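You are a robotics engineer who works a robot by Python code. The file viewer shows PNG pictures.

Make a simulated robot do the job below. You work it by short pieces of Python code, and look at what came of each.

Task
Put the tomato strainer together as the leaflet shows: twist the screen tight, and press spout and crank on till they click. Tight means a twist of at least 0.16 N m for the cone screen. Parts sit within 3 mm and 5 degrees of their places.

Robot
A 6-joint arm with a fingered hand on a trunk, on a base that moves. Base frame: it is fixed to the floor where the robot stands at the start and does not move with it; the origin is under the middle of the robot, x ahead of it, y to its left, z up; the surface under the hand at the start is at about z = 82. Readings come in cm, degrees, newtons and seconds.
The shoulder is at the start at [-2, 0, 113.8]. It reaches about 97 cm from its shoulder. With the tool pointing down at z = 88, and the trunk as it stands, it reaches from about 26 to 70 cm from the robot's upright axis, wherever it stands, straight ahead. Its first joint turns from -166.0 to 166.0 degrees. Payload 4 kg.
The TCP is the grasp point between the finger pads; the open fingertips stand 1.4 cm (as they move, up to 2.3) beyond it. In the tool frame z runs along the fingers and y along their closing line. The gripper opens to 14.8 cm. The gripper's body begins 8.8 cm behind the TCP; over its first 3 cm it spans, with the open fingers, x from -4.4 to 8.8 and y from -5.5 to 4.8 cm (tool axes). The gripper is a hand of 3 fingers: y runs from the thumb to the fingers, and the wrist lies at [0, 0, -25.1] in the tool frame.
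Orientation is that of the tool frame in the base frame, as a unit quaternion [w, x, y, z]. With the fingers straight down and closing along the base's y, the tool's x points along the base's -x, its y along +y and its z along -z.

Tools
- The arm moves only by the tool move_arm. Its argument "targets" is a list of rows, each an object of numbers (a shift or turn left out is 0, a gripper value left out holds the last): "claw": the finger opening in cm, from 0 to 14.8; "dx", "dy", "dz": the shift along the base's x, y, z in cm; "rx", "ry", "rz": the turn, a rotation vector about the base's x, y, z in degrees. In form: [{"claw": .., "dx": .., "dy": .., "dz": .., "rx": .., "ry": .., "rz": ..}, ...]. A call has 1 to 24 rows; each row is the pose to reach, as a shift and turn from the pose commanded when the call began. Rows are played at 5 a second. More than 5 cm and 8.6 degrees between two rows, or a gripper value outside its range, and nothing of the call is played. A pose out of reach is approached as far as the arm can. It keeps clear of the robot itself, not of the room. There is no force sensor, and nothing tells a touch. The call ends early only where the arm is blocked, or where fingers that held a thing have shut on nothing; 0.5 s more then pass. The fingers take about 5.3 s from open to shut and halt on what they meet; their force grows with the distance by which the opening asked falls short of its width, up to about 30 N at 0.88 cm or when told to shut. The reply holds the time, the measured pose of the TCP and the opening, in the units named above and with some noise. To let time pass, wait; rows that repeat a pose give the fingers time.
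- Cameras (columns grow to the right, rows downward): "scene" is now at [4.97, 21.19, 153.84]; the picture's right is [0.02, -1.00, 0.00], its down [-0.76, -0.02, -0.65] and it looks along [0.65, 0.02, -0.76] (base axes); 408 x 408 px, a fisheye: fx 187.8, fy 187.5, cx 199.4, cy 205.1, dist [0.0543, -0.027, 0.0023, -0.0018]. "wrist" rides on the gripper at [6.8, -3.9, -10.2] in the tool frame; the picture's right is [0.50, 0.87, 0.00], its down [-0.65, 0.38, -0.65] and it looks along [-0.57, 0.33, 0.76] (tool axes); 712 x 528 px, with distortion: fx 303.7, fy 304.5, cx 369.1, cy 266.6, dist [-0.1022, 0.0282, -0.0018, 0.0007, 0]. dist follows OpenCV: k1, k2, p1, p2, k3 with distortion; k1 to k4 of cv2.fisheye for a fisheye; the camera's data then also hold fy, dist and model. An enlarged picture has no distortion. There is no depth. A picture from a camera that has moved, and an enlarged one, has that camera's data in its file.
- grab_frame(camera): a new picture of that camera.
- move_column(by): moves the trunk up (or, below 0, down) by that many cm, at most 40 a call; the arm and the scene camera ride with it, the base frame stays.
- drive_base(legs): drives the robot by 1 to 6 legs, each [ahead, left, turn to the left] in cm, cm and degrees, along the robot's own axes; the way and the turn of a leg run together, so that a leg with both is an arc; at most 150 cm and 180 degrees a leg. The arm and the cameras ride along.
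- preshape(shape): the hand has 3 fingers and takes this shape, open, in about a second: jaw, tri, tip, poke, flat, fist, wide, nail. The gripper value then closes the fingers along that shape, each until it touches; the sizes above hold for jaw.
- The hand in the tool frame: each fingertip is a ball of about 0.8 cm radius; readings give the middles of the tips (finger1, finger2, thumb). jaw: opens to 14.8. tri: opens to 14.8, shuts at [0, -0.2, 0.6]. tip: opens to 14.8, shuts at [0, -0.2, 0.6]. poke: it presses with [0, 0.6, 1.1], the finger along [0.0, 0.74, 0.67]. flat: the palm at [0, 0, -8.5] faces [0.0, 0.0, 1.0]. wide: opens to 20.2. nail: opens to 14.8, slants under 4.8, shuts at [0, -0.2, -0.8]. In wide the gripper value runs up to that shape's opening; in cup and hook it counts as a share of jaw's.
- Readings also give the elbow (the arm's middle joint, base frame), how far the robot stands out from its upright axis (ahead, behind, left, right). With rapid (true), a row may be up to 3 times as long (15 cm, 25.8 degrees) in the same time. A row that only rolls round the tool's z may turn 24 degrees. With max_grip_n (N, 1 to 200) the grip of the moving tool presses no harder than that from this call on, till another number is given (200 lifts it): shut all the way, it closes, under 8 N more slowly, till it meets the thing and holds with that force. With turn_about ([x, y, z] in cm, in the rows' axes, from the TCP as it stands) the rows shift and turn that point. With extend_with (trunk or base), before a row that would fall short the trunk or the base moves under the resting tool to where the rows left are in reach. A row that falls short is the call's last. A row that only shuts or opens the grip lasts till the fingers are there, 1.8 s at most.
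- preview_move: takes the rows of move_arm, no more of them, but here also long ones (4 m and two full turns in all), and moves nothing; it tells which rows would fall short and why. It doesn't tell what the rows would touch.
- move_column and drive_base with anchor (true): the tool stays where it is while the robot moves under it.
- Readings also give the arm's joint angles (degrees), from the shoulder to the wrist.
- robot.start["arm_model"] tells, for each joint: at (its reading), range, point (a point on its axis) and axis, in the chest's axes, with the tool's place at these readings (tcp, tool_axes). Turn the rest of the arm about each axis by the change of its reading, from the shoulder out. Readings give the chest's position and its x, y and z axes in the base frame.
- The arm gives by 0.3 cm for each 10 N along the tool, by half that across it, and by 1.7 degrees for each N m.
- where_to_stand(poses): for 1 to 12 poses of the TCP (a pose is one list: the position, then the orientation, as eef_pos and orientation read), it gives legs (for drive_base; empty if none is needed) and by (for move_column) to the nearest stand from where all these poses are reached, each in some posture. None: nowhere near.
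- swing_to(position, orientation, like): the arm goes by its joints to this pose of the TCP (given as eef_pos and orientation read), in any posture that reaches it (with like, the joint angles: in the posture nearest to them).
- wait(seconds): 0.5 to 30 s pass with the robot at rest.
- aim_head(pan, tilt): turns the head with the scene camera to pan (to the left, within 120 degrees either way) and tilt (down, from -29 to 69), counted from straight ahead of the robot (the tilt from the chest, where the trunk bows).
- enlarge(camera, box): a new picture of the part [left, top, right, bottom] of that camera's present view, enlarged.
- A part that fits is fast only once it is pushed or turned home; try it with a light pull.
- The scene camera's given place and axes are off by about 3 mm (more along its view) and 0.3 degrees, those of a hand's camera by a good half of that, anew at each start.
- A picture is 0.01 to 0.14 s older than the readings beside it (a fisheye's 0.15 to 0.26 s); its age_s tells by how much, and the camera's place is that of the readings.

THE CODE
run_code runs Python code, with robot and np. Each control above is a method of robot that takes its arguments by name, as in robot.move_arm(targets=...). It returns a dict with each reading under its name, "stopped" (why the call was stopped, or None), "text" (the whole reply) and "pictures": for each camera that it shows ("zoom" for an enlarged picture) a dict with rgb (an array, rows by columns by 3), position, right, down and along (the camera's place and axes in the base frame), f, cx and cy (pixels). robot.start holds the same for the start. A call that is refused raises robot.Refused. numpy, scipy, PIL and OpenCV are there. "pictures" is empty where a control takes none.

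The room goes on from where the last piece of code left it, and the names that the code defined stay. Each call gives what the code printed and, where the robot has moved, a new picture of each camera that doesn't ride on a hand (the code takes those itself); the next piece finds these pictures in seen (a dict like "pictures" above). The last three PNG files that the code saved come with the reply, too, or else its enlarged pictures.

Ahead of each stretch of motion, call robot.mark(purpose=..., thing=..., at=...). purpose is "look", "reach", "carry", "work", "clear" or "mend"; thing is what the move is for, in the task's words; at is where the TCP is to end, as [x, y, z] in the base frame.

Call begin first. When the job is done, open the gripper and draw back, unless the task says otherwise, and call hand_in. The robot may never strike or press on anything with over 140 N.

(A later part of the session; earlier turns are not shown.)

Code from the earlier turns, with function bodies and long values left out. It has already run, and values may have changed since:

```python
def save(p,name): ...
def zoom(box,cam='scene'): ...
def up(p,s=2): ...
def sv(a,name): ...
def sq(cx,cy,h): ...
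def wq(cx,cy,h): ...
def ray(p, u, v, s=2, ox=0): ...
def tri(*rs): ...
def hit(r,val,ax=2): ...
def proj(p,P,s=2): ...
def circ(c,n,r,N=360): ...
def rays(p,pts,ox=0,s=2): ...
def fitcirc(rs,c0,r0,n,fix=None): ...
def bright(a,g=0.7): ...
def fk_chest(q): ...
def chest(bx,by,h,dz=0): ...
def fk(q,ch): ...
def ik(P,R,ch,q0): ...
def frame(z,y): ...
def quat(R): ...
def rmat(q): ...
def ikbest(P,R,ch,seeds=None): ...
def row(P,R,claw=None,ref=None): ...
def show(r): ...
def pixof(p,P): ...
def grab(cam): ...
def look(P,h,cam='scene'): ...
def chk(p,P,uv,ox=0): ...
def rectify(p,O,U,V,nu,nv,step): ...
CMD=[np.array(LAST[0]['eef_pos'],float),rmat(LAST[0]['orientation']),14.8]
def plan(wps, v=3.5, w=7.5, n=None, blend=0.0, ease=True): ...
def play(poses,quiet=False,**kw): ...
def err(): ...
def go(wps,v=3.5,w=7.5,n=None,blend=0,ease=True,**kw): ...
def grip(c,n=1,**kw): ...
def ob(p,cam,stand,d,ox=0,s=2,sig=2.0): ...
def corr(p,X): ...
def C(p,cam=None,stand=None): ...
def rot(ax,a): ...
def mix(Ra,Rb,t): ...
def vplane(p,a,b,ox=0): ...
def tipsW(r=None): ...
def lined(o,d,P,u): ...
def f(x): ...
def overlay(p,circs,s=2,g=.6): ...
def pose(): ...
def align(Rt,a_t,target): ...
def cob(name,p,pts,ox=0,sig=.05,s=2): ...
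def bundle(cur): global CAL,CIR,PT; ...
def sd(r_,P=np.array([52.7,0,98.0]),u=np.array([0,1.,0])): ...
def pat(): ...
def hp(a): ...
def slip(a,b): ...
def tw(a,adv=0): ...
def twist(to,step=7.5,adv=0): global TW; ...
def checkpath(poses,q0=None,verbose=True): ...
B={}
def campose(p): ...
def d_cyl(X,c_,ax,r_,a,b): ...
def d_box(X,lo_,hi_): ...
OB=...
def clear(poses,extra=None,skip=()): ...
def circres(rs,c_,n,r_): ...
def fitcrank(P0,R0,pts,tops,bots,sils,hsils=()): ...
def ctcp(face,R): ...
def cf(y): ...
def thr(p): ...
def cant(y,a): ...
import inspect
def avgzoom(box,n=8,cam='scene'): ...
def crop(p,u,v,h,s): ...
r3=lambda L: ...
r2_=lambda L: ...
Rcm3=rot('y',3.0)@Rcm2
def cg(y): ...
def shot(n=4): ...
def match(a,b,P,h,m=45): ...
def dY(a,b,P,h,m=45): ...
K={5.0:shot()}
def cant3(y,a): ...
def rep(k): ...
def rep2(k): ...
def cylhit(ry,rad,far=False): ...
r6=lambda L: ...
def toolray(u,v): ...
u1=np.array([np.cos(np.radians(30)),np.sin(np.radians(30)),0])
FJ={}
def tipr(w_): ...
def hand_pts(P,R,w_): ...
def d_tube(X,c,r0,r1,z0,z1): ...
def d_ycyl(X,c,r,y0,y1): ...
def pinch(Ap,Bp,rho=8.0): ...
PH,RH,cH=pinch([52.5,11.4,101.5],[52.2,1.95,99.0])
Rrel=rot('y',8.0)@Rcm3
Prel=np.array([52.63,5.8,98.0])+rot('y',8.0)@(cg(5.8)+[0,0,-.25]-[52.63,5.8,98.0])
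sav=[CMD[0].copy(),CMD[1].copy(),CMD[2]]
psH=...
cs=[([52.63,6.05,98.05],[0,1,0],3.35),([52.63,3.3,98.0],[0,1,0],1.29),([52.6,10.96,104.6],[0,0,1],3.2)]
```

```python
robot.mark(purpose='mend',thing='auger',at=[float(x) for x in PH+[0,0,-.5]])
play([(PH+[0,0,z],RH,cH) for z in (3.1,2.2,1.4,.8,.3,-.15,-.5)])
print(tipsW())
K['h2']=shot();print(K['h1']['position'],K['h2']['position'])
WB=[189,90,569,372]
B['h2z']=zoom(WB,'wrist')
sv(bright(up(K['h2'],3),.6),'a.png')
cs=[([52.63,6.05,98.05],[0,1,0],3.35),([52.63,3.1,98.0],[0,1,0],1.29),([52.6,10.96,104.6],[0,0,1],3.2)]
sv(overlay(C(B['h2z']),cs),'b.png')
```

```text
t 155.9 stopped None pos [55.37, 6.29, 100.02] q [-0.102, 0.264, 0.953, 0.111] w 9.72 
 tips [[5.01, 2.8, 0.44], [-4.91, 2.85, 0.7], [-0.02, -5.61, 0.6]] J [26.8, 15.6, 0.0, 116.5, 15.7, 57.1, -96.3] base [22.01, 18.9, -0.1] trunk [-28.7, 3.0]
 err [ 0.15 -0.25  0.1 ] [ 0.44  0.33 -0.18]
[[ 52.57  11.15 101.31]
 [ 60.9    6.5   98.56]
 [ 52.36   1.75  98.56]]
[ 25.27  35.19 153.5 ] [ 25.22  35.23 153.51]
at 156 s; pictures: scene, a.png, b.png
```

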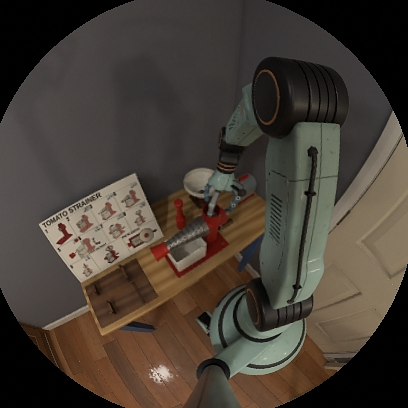

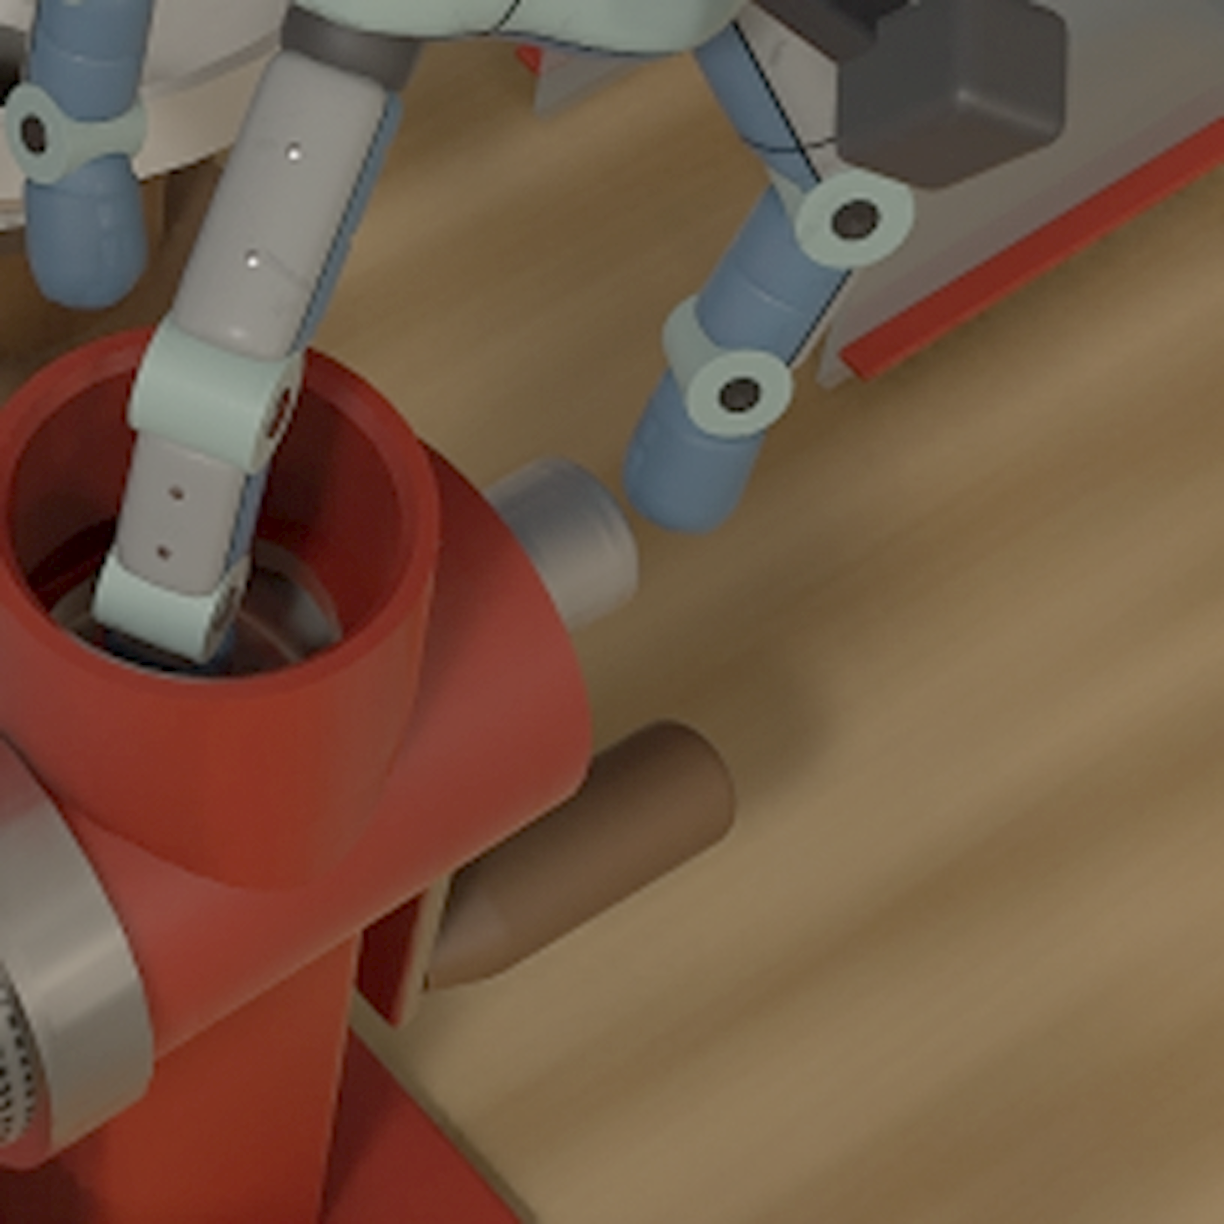

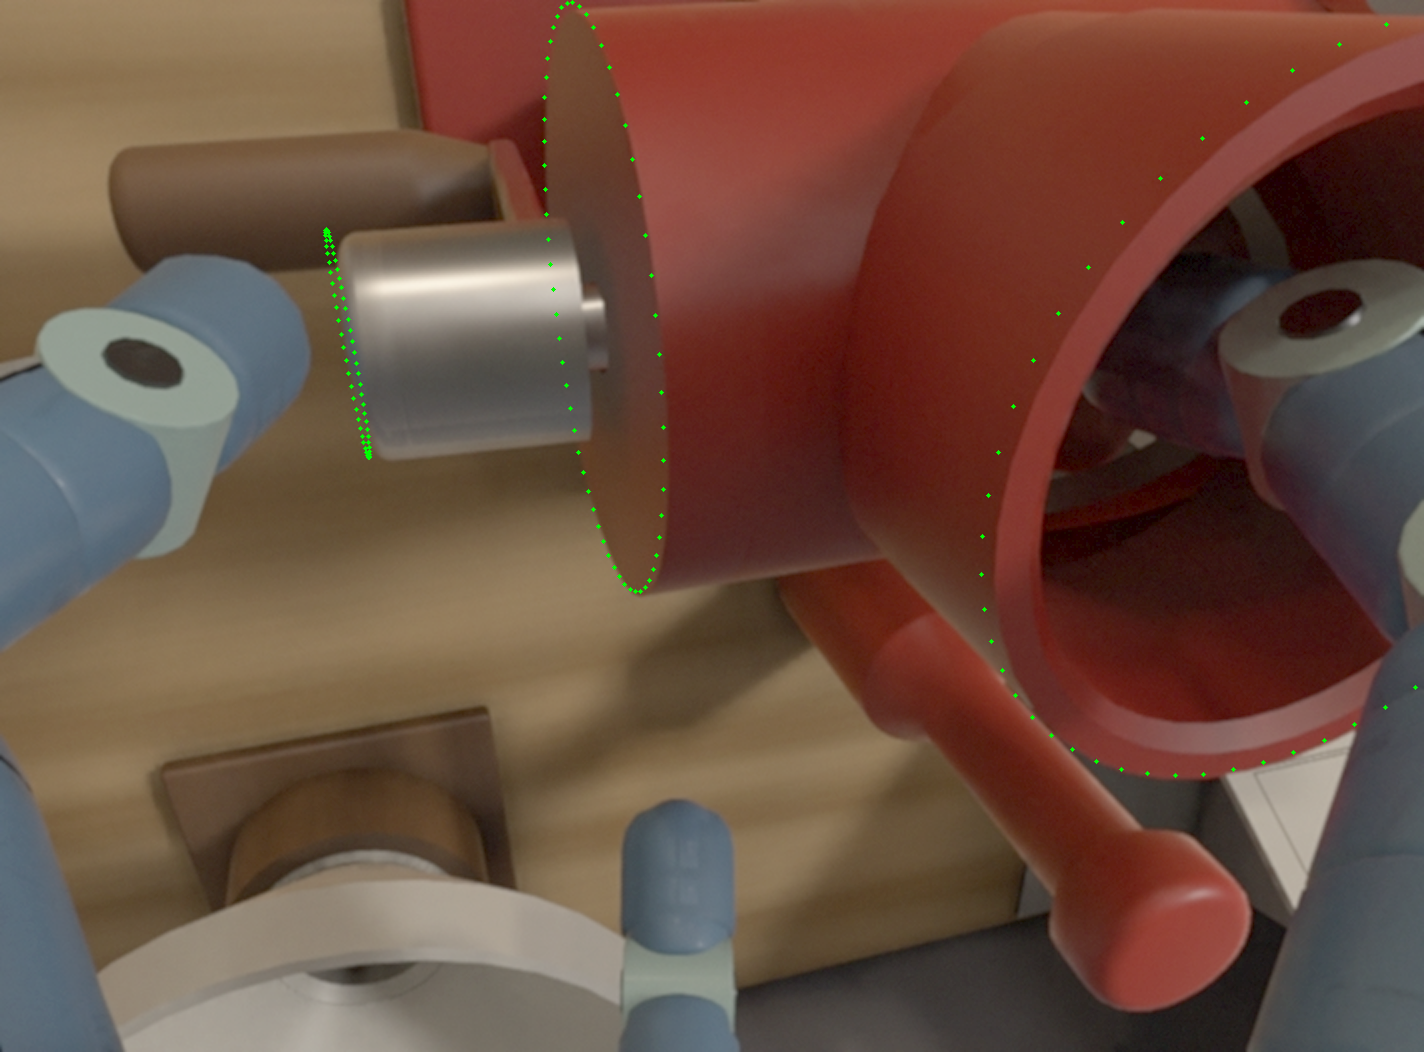

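```python
robot.mark(purpose='mend',thing='auger',at=[float(x) for x in PH+[0,-.9,-.9]])
play([(PH+[0,y,z],RH,cH) for y,z in ((-.1,-.8),(-.35,-.9),(-.65,-.9),(-.9,-.9))])
print(tipsW())
K['h3']=shot();print(K['h3']['position'])
B['h3z']=zoom(WB,'wrist')
sv(bright(up(K['h3'],3),.6),'a.png')
sv(overlay(C(B['h3z']),cs),'b.png')
sv(np.hstack([thr(K['clear2']),thr(K['h2']),thr(K['h3'])]),'c.png')
```

```text
t 157.1 stopped None pos [55.22, 5.69, 99.73] q [-0.106, 0.264, 0.952, 0.116] w 10.19 
 tips [[5.36, 3.37, 0.54], [-4.91, 2.85, 0.7], [-0.02, -5.61, 0.6]] J [28.0, 16.6, 0.0, 115.7, 15.9, 57.7, -97.5] base [22.01, 18.91, -0.1] trunk [-28.7, 3.0]
 err [-0.    0.05  0.21] [ 1.12  0.62 -0.21]
[[ 52.43  11.21 101.18]
 [ 60.74   5.91  98.24]
 [ 52.2    1.17  98.23]]
[ 25.2   35.31 153.5 ]
at 157 s; pictures: scene, a.png, b.png, c.png
```

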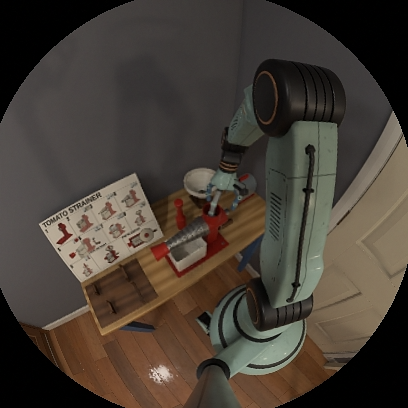

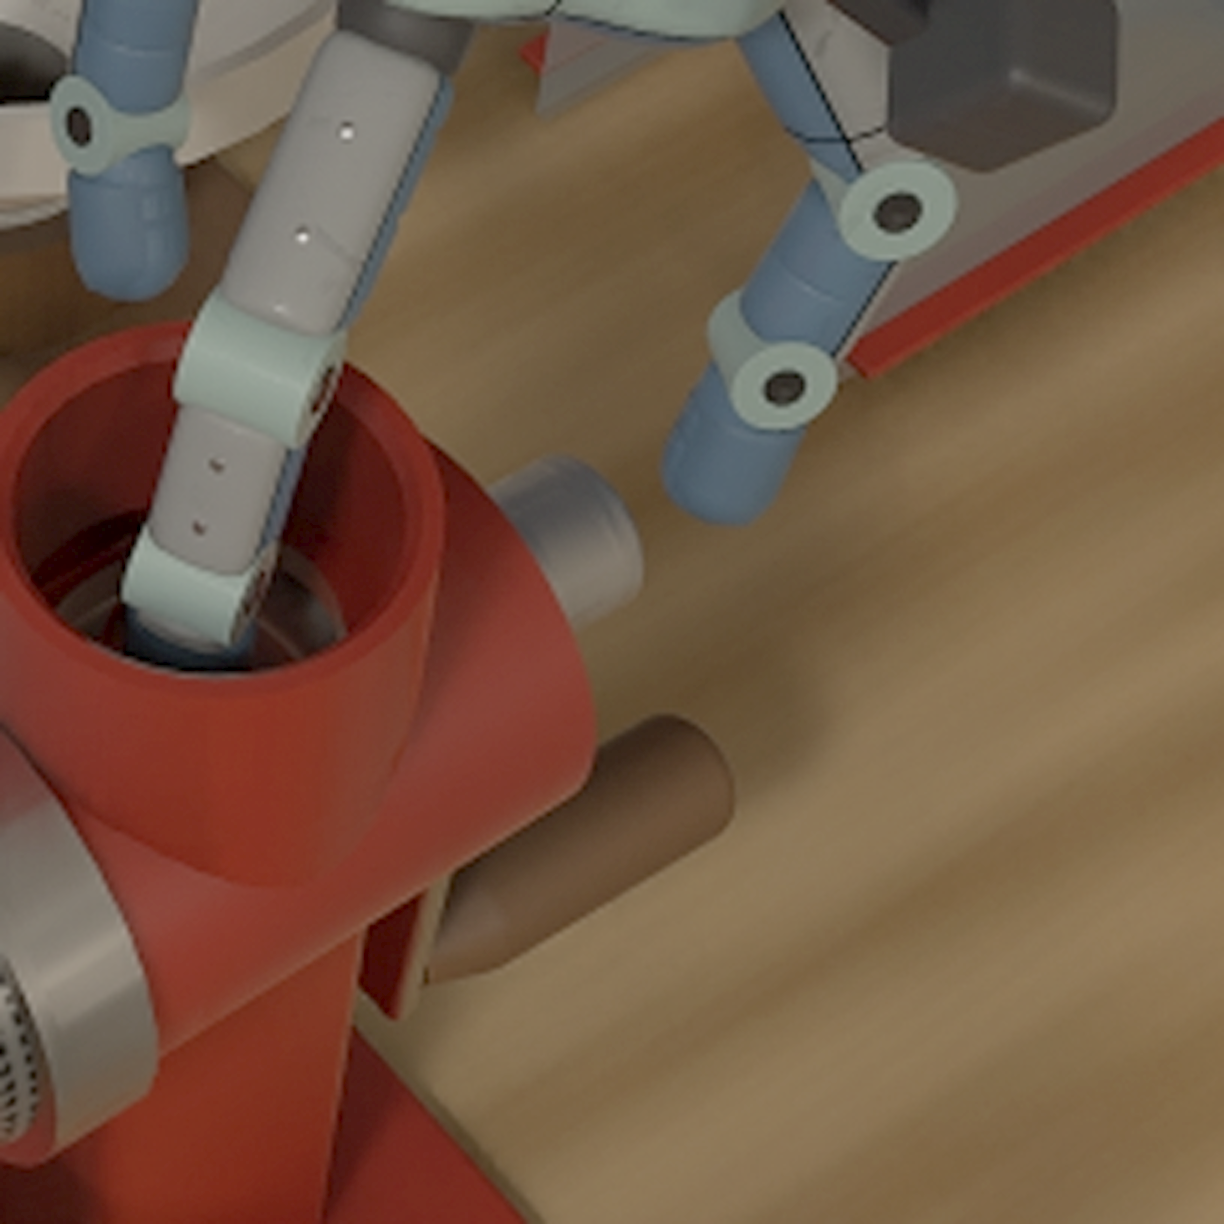

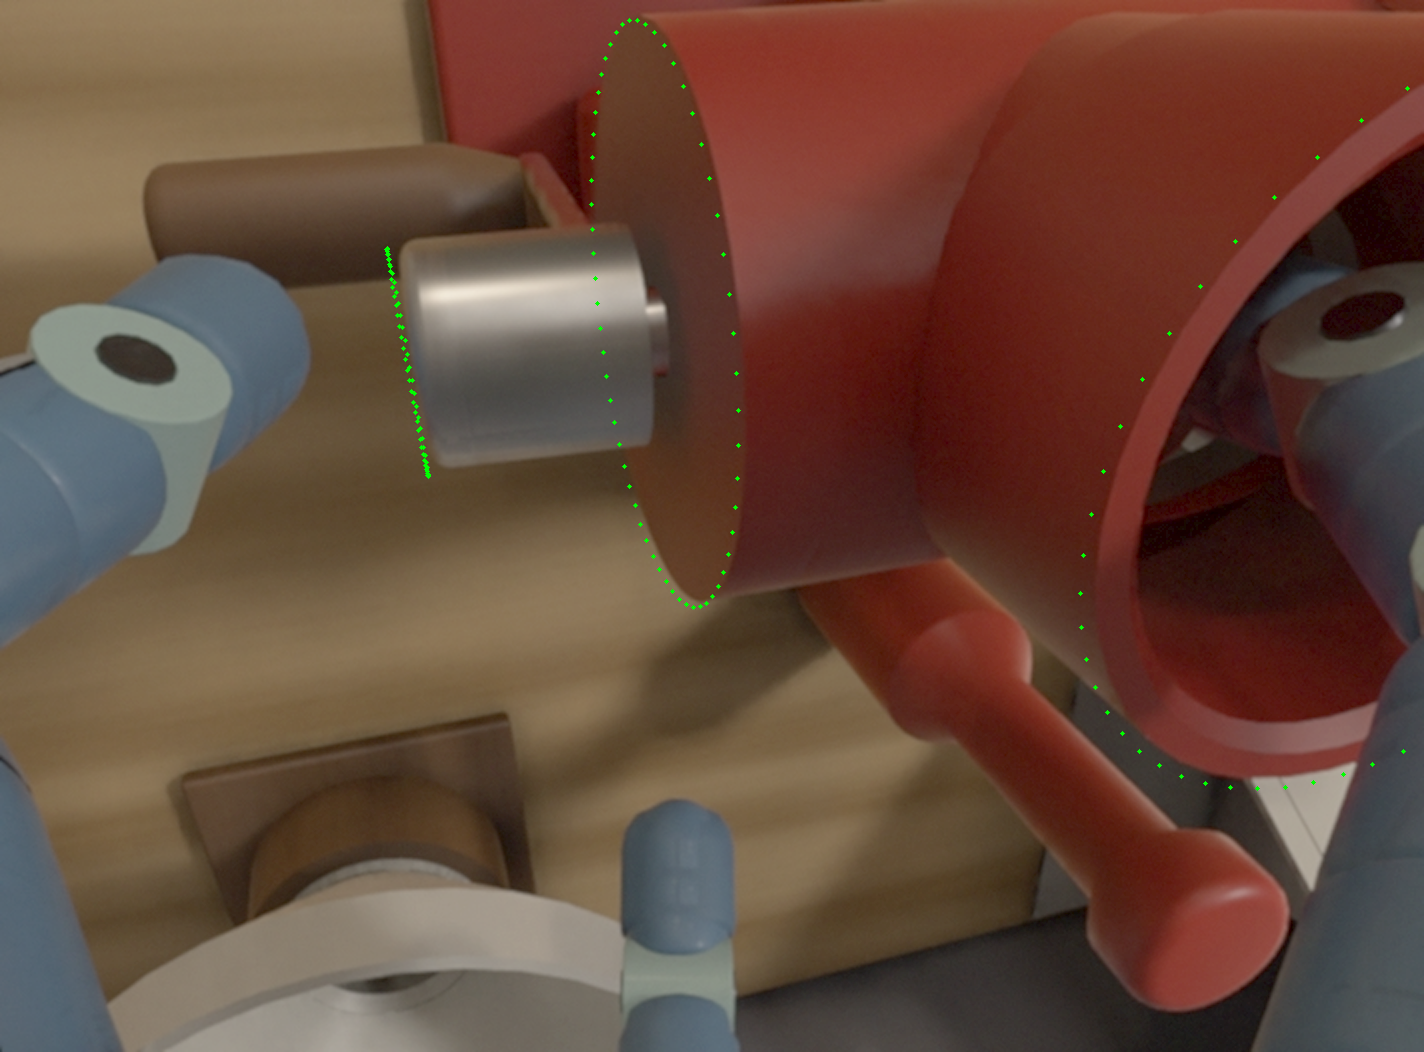

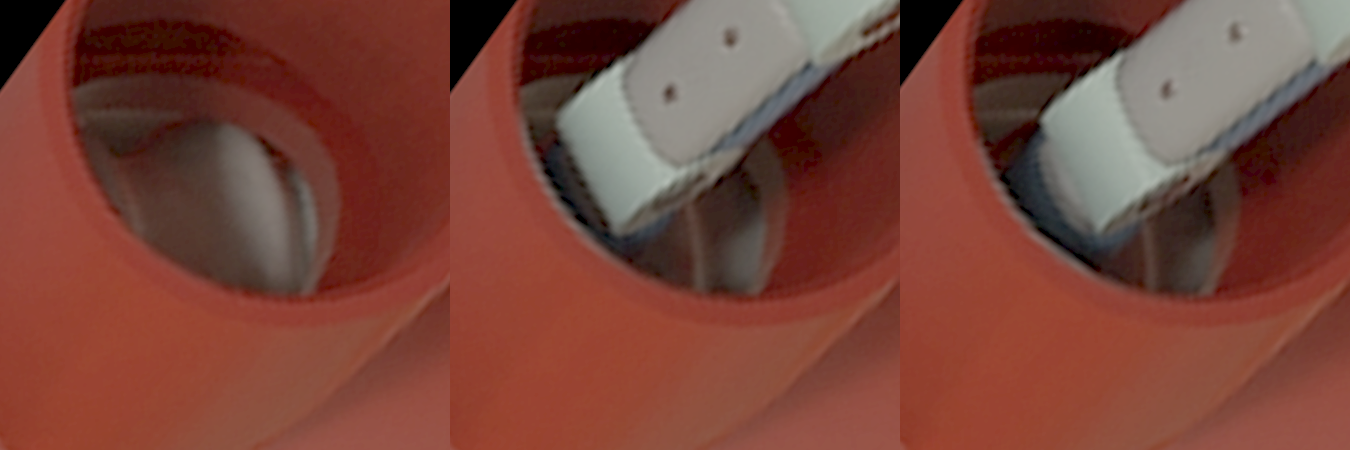

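```python
def hrep(k,pics=True):
    print(tipsW());K[k]=shot();print(K[k]['position']);B[k+'z']=zoom(WB,'wrist')
    if pics:
        sv(bright(up(K[k],3),.6),'a.png');sv(bright(up(B[k+'z']),.6),'b.png')
        sv(np.hstack([thr(K['clear2']),thr(K['h3']),thr(K[k])]),'c.png')
go([(PH+[-.25,-.9,-.9],RH,7.9)],n=4)
hrep('h4')
```

```text
t 162.0 stopped None pos [55.02, 5.72, 100.07] q [-0.108, 0.264, 0.951, 0.12] w 8.29 
 tips [[4.63, 2.93, 0.57], [-4.1, 2.4, 0.58], [0.0, -4.81, 0.64]] J [28.4, 16.4, 0.0, 115.7, 16.1, 58.5, -98.0] base [22.01, 18.91, -0.1] trunk [-28.7, 3.0]
 err [0.05 0.08 0.55] [ 1.63  0.73 -0.26]
[[ 52.61  10.52 101.28]
 [ 59.64   5.93  98.83]
 [ 52.39   1.9   98.64]]
[ 25.15  35.33 153.5 ]
at 162 s; pictures: scene, a.png, b.png, c.png
```

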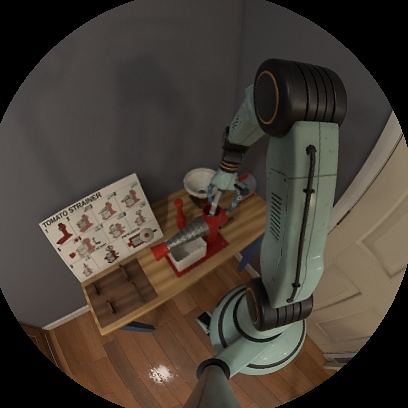

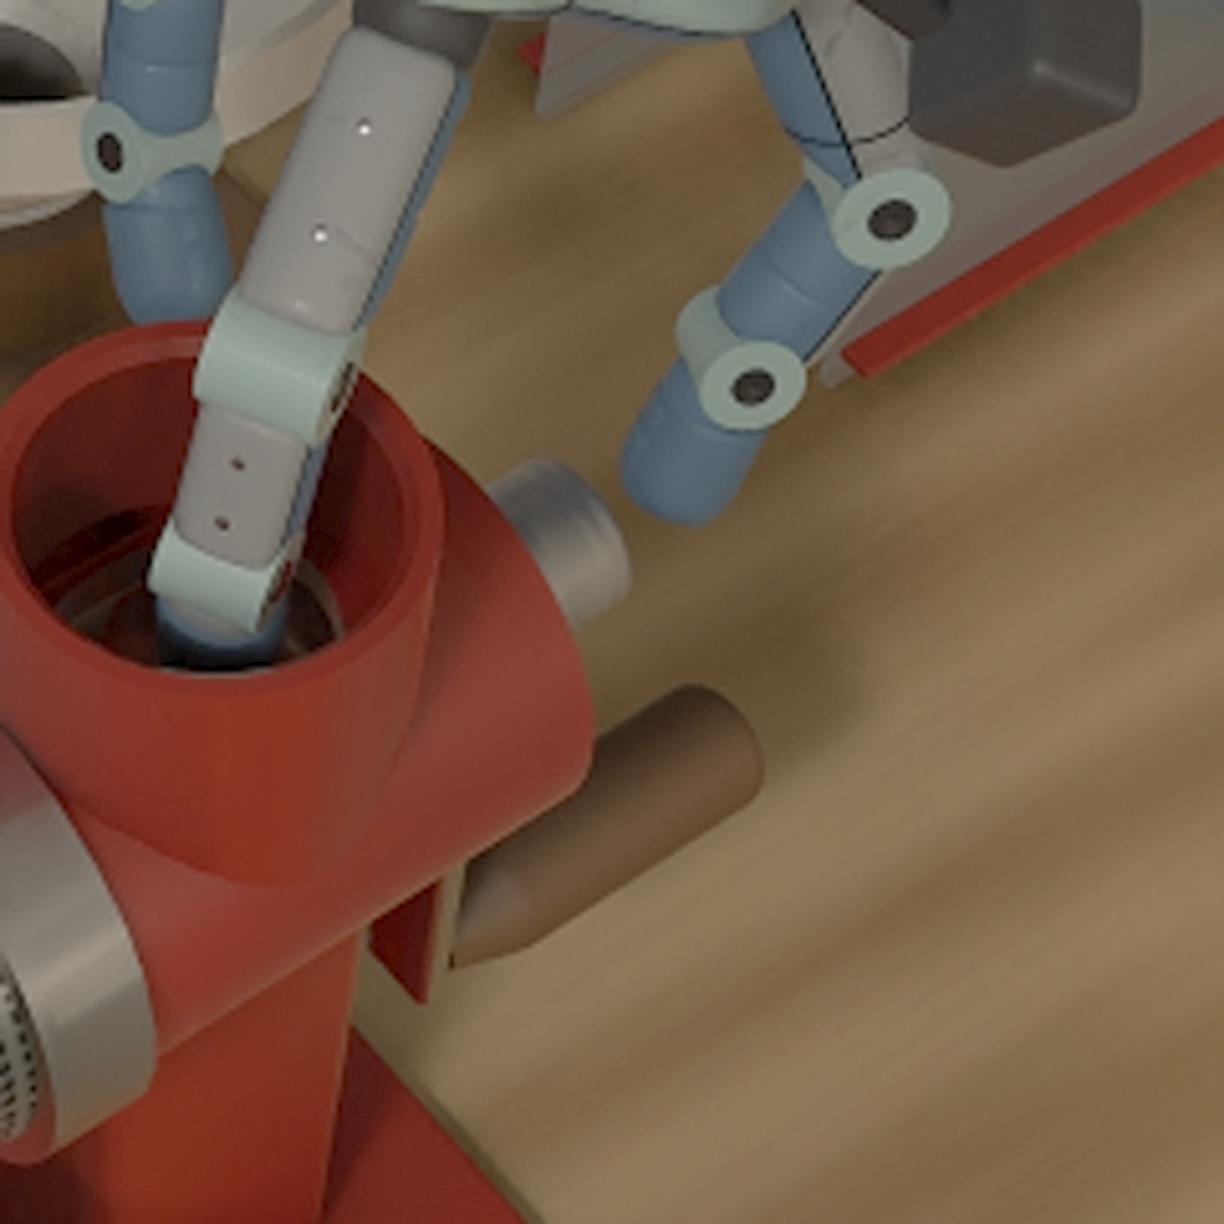

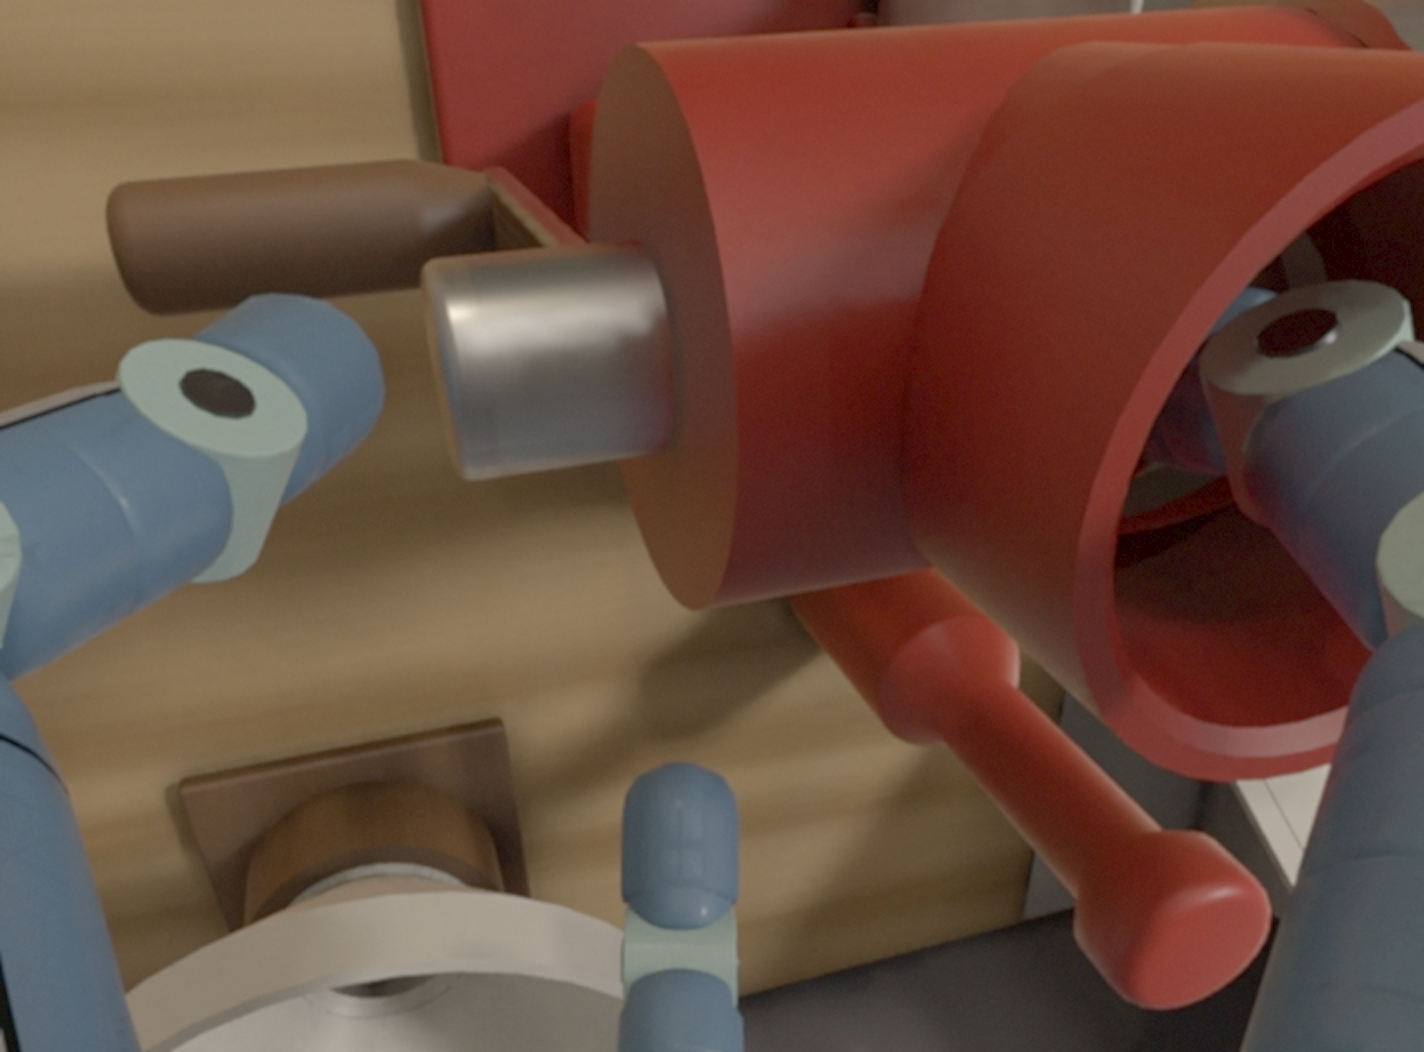

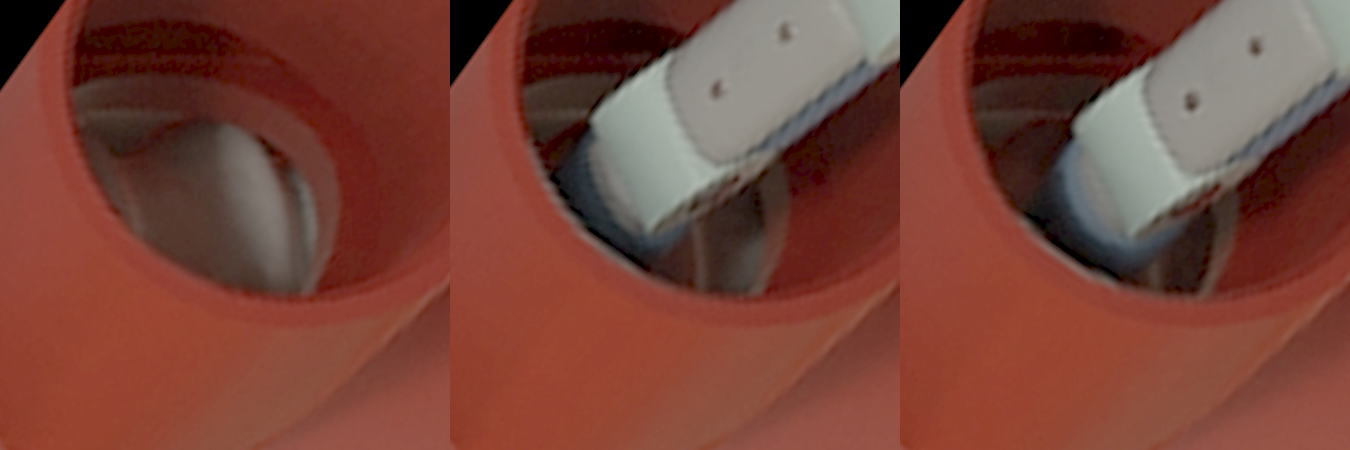

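```python
robot.mark(purpose='mend',thing='auger',at=[float(x) for x in PH+[-.25,-1.2,-.5]])
go([(PH+[-.25,-1.2,-.5],RH,7.9)],n=4)
hrep('h5')
```

```text
t 163.1 stopped None pos [55.05, 5.59, 100.4] q [-0.108, 0.264, 0.951, 0.119] w 7.89 
 tips [[4.13, 2.1, 0.57], [-4.1, 2.4, 0.58], [0.0, -4.81, 0.64]] J [28.6, 16.2, 0.0, 115.3, 15.9, 59.1, -97.9] base [22.0, 18.91, -0.1] trunk [-28.7, 3.0]
 err [0.08 0.25 0.48] [ 1.52  0.76 -0.25]
[[ 52.62   9.47 101.32]
 [ 59.67   5.8   99.16]
 [ 52.42   1.77  98.98]]
[ 25.1   35.39 153.49]
at 163 s; pictures: scene, a.png, b.png, c.png
```

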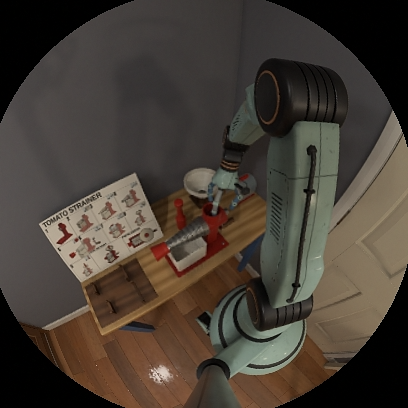

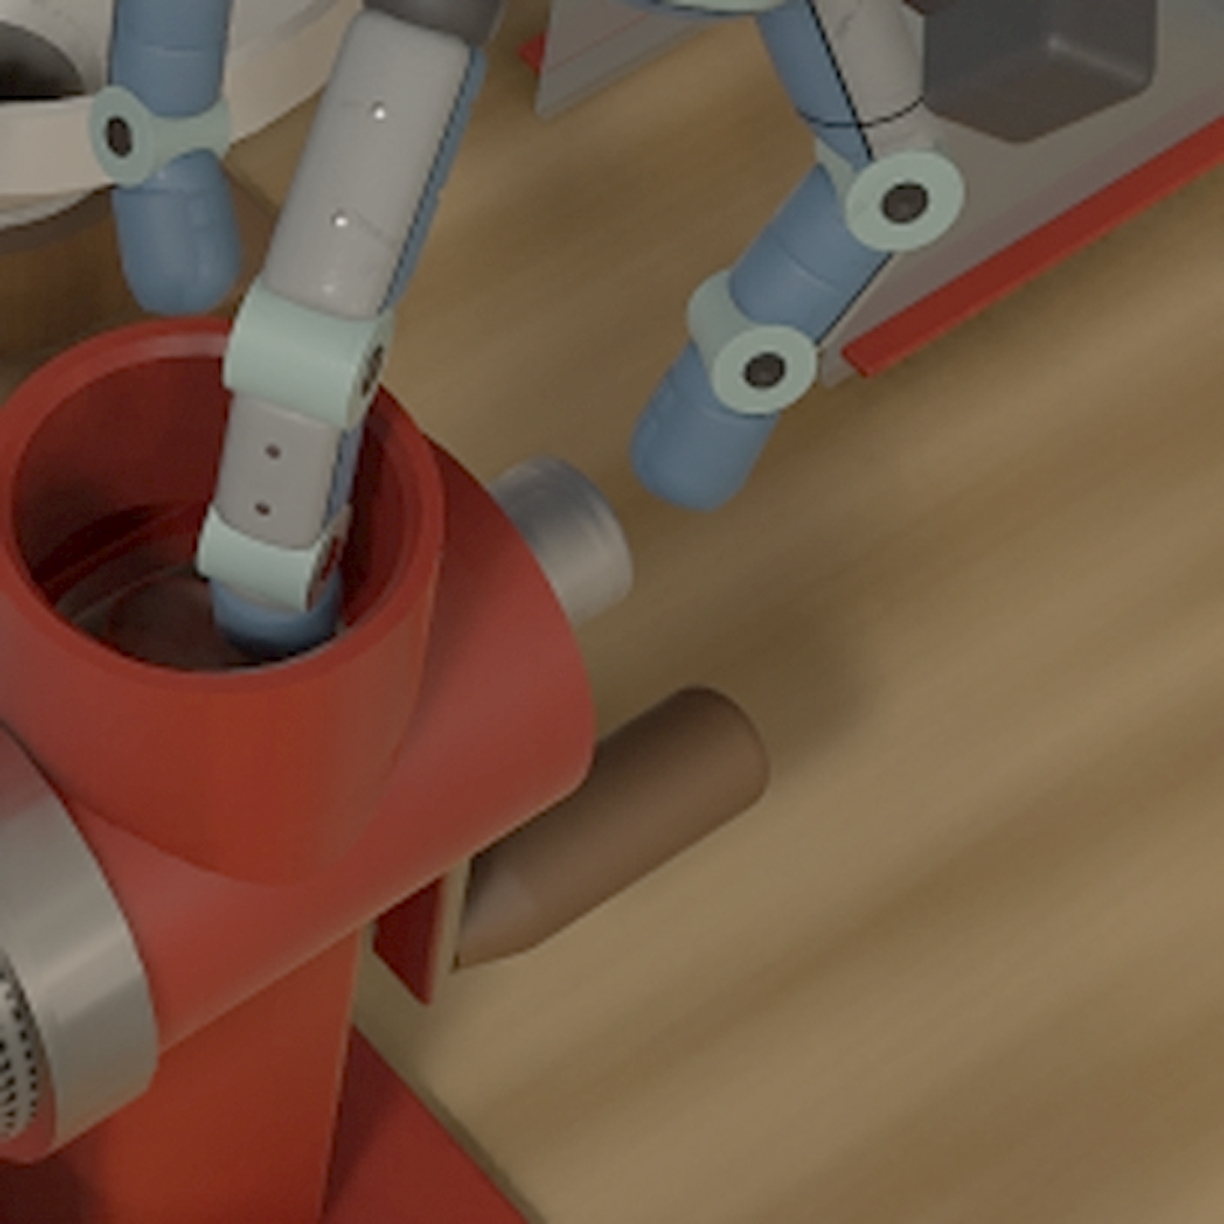

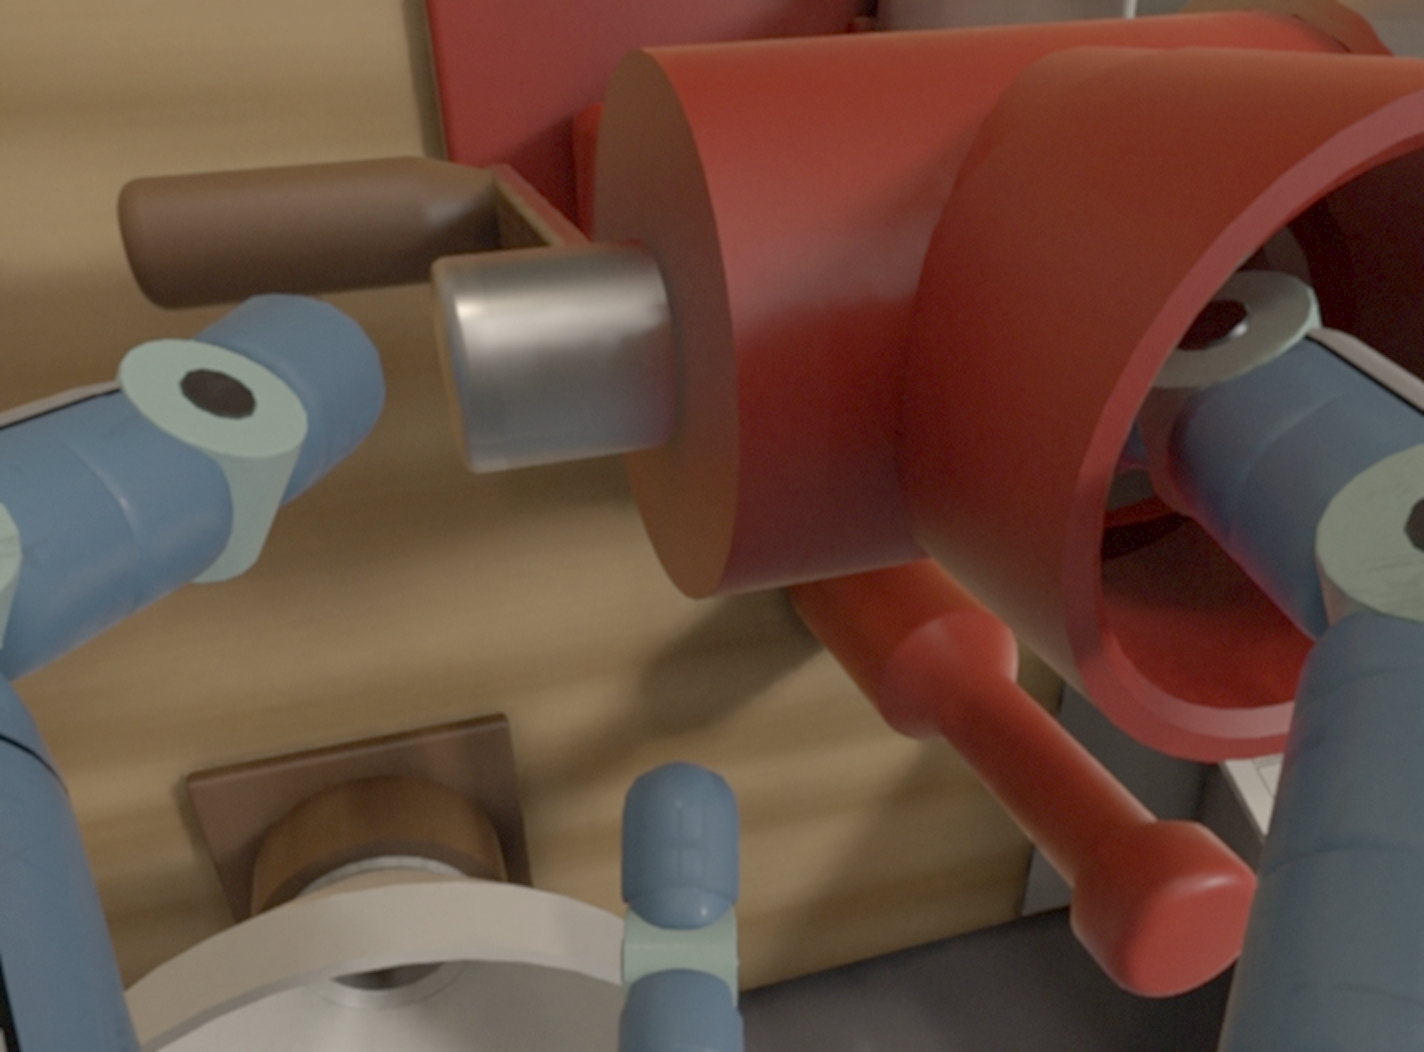

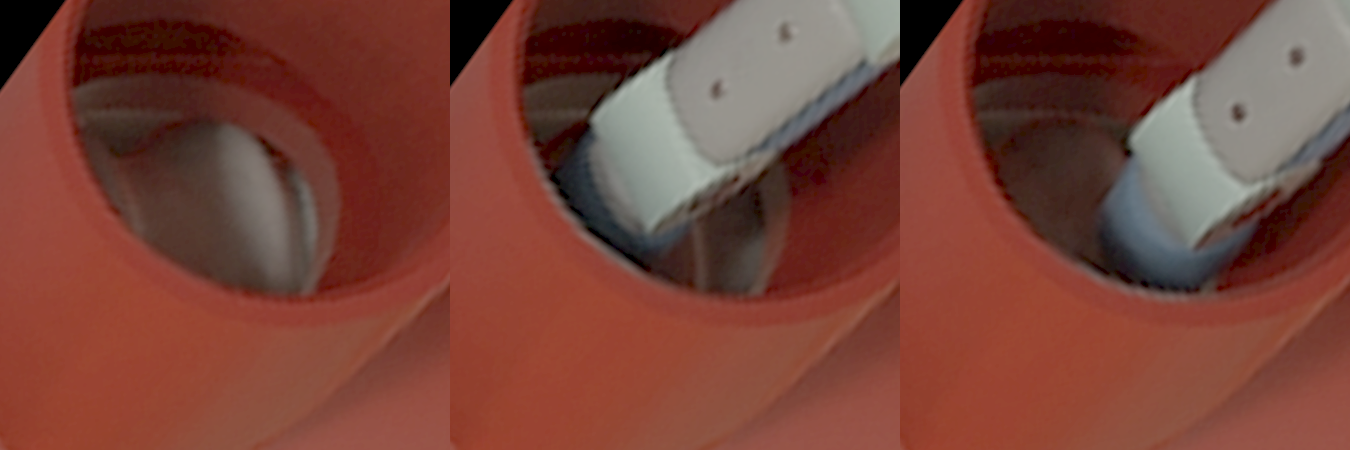

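```python
Rg2=Rrel;Pg2=np.array([52.6,4.3,98.05])-0.5*Rg2[:,2];print(Pg2,Rg2)
ps=plan([(PH+[-.25,-.6,0.9],RH,7.9),(PH+[-.25,-.5,4.3],RH,7.9),(PH+[-.3,-2.3,5.4],mix(Rrel,RH,.9),7.7),([54.0,2.0,103.2],mix(Rrel,RH,.6),6.8),(Pg2+[0.1,-2.2,0.7],mix(Rrel,RH,.17),5.4),(Pg2+[0,-.9,0],Rg2,4.8),(Pg2,Rg2,4.6)],v=2.0,w=6.5,blend=.8)
for i in range(len(ps)): clear(ps[i:i+1],skip=('spout','hopper','carm','chandle'))
robot.mark(purpose='reach',thing='crank',at=[float(x) for x in Pg2])
play(ps[:5])
K['h6']=shot();B['h6z']=zoom(WB,'wrist');B['h6']=grab('wrist');B['h6h']=zoom([130,210,450,447],'wrist')
sv(bright(up(K['h6'],3),.6),'a.png');sv(bright(up(B['h6z']),.6),'b.png')
sv(np.hstack([thr(K['clear2']),thr(K['rel']),thr(K['h6'])]),'c.png')
```

```text
[52.56  3.81 98.14] [[-0.59  0.8   0.07]
 [ 0.18  0.04  0.98]
 [ 0.78  0.6  -0.17]]
{'barrel': (0.0, 0), 'throat': (0.6, 0), 'hub': (0.7, 0)}
{'barrel': (1.2, 0), 'throat': (0.9, 0), 'hub': (1.6, 0)}
{'barrel': (3.0, 0), 'throat': (0.8, 0), 'hub': (3.2, 0)}
{'barrel': (4.3, 0), 'throat': (1.1, 0), 'hub': (4.2, 0)}
{'barrel': (4.4, 0), 'throat': (1.3, 0), 'hub': (4.1, 0)}
{'barrel': (4.0, 0), 'throat': (1.1, 0), 'hub': (3.6, 0)}
{'barrel': (3.5, 0), 'throat': (1.5, 0), 'hub': (3.2, 0)}
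{'barrel': (3.0, 0), 'throat': (1.8, 0), 'hub': (2.8, 0)}
{'barrel': (2.5, 0), 'throat': (2.2, 0), 'wallR': (5.7, 0), 'hub': (2.3, 0)}
{'barrel': (2.0, 0), 'throat': (2.6, 0), 'wallR': (4.1, 0), 'hub': (1.9, 0)}
{'barrel': (1.8, 0), 'throat': (3.0, 0), 'wallR': (2.7, 0), 'hub': (1.7, 0)}
{'barrel': (1.7, 0), 'throat': (3.3, 0), 'wallR': (1.6, 0), 'hub': (1.6, 0)}
{'barrel': (1.5, 0), 'throat': (3.2, 0), 'wallR': (1.3, 0), 'hub': (1.2, 0)}
{'barrel': (1.0, 0), 'throat': (2.7, 0), 'wallR': (1.7, 0), 'hub': (0.9, 0)}
{'barrel': (0.2, 0), 'throat': (2.0, 0), 'wallR': (2.4, 0), 'hub': (0.8, 0)}
t 164.7 stopped None pos [54.77, 3.57, 105.14] q [-0.13, 0.289, 0.927, 0.2] w 7.47 
 tips [[3.84, 2.15, 0.57], [-4.02, 2.29, 0.56], [-0.05, -4.56, 0.58]] J [36.0, 16.7, 0.0, 108.6, 21.4, 73.1, -102.4] base [22.01, 18.91, -0.1] trunk [-28.7, 3.0]
 err [ 0.08 -0.1  -0.01] [-0.11 -0.21 -0.05]
at 165 s; pictures: scene, a.png, b.png, c.png
```

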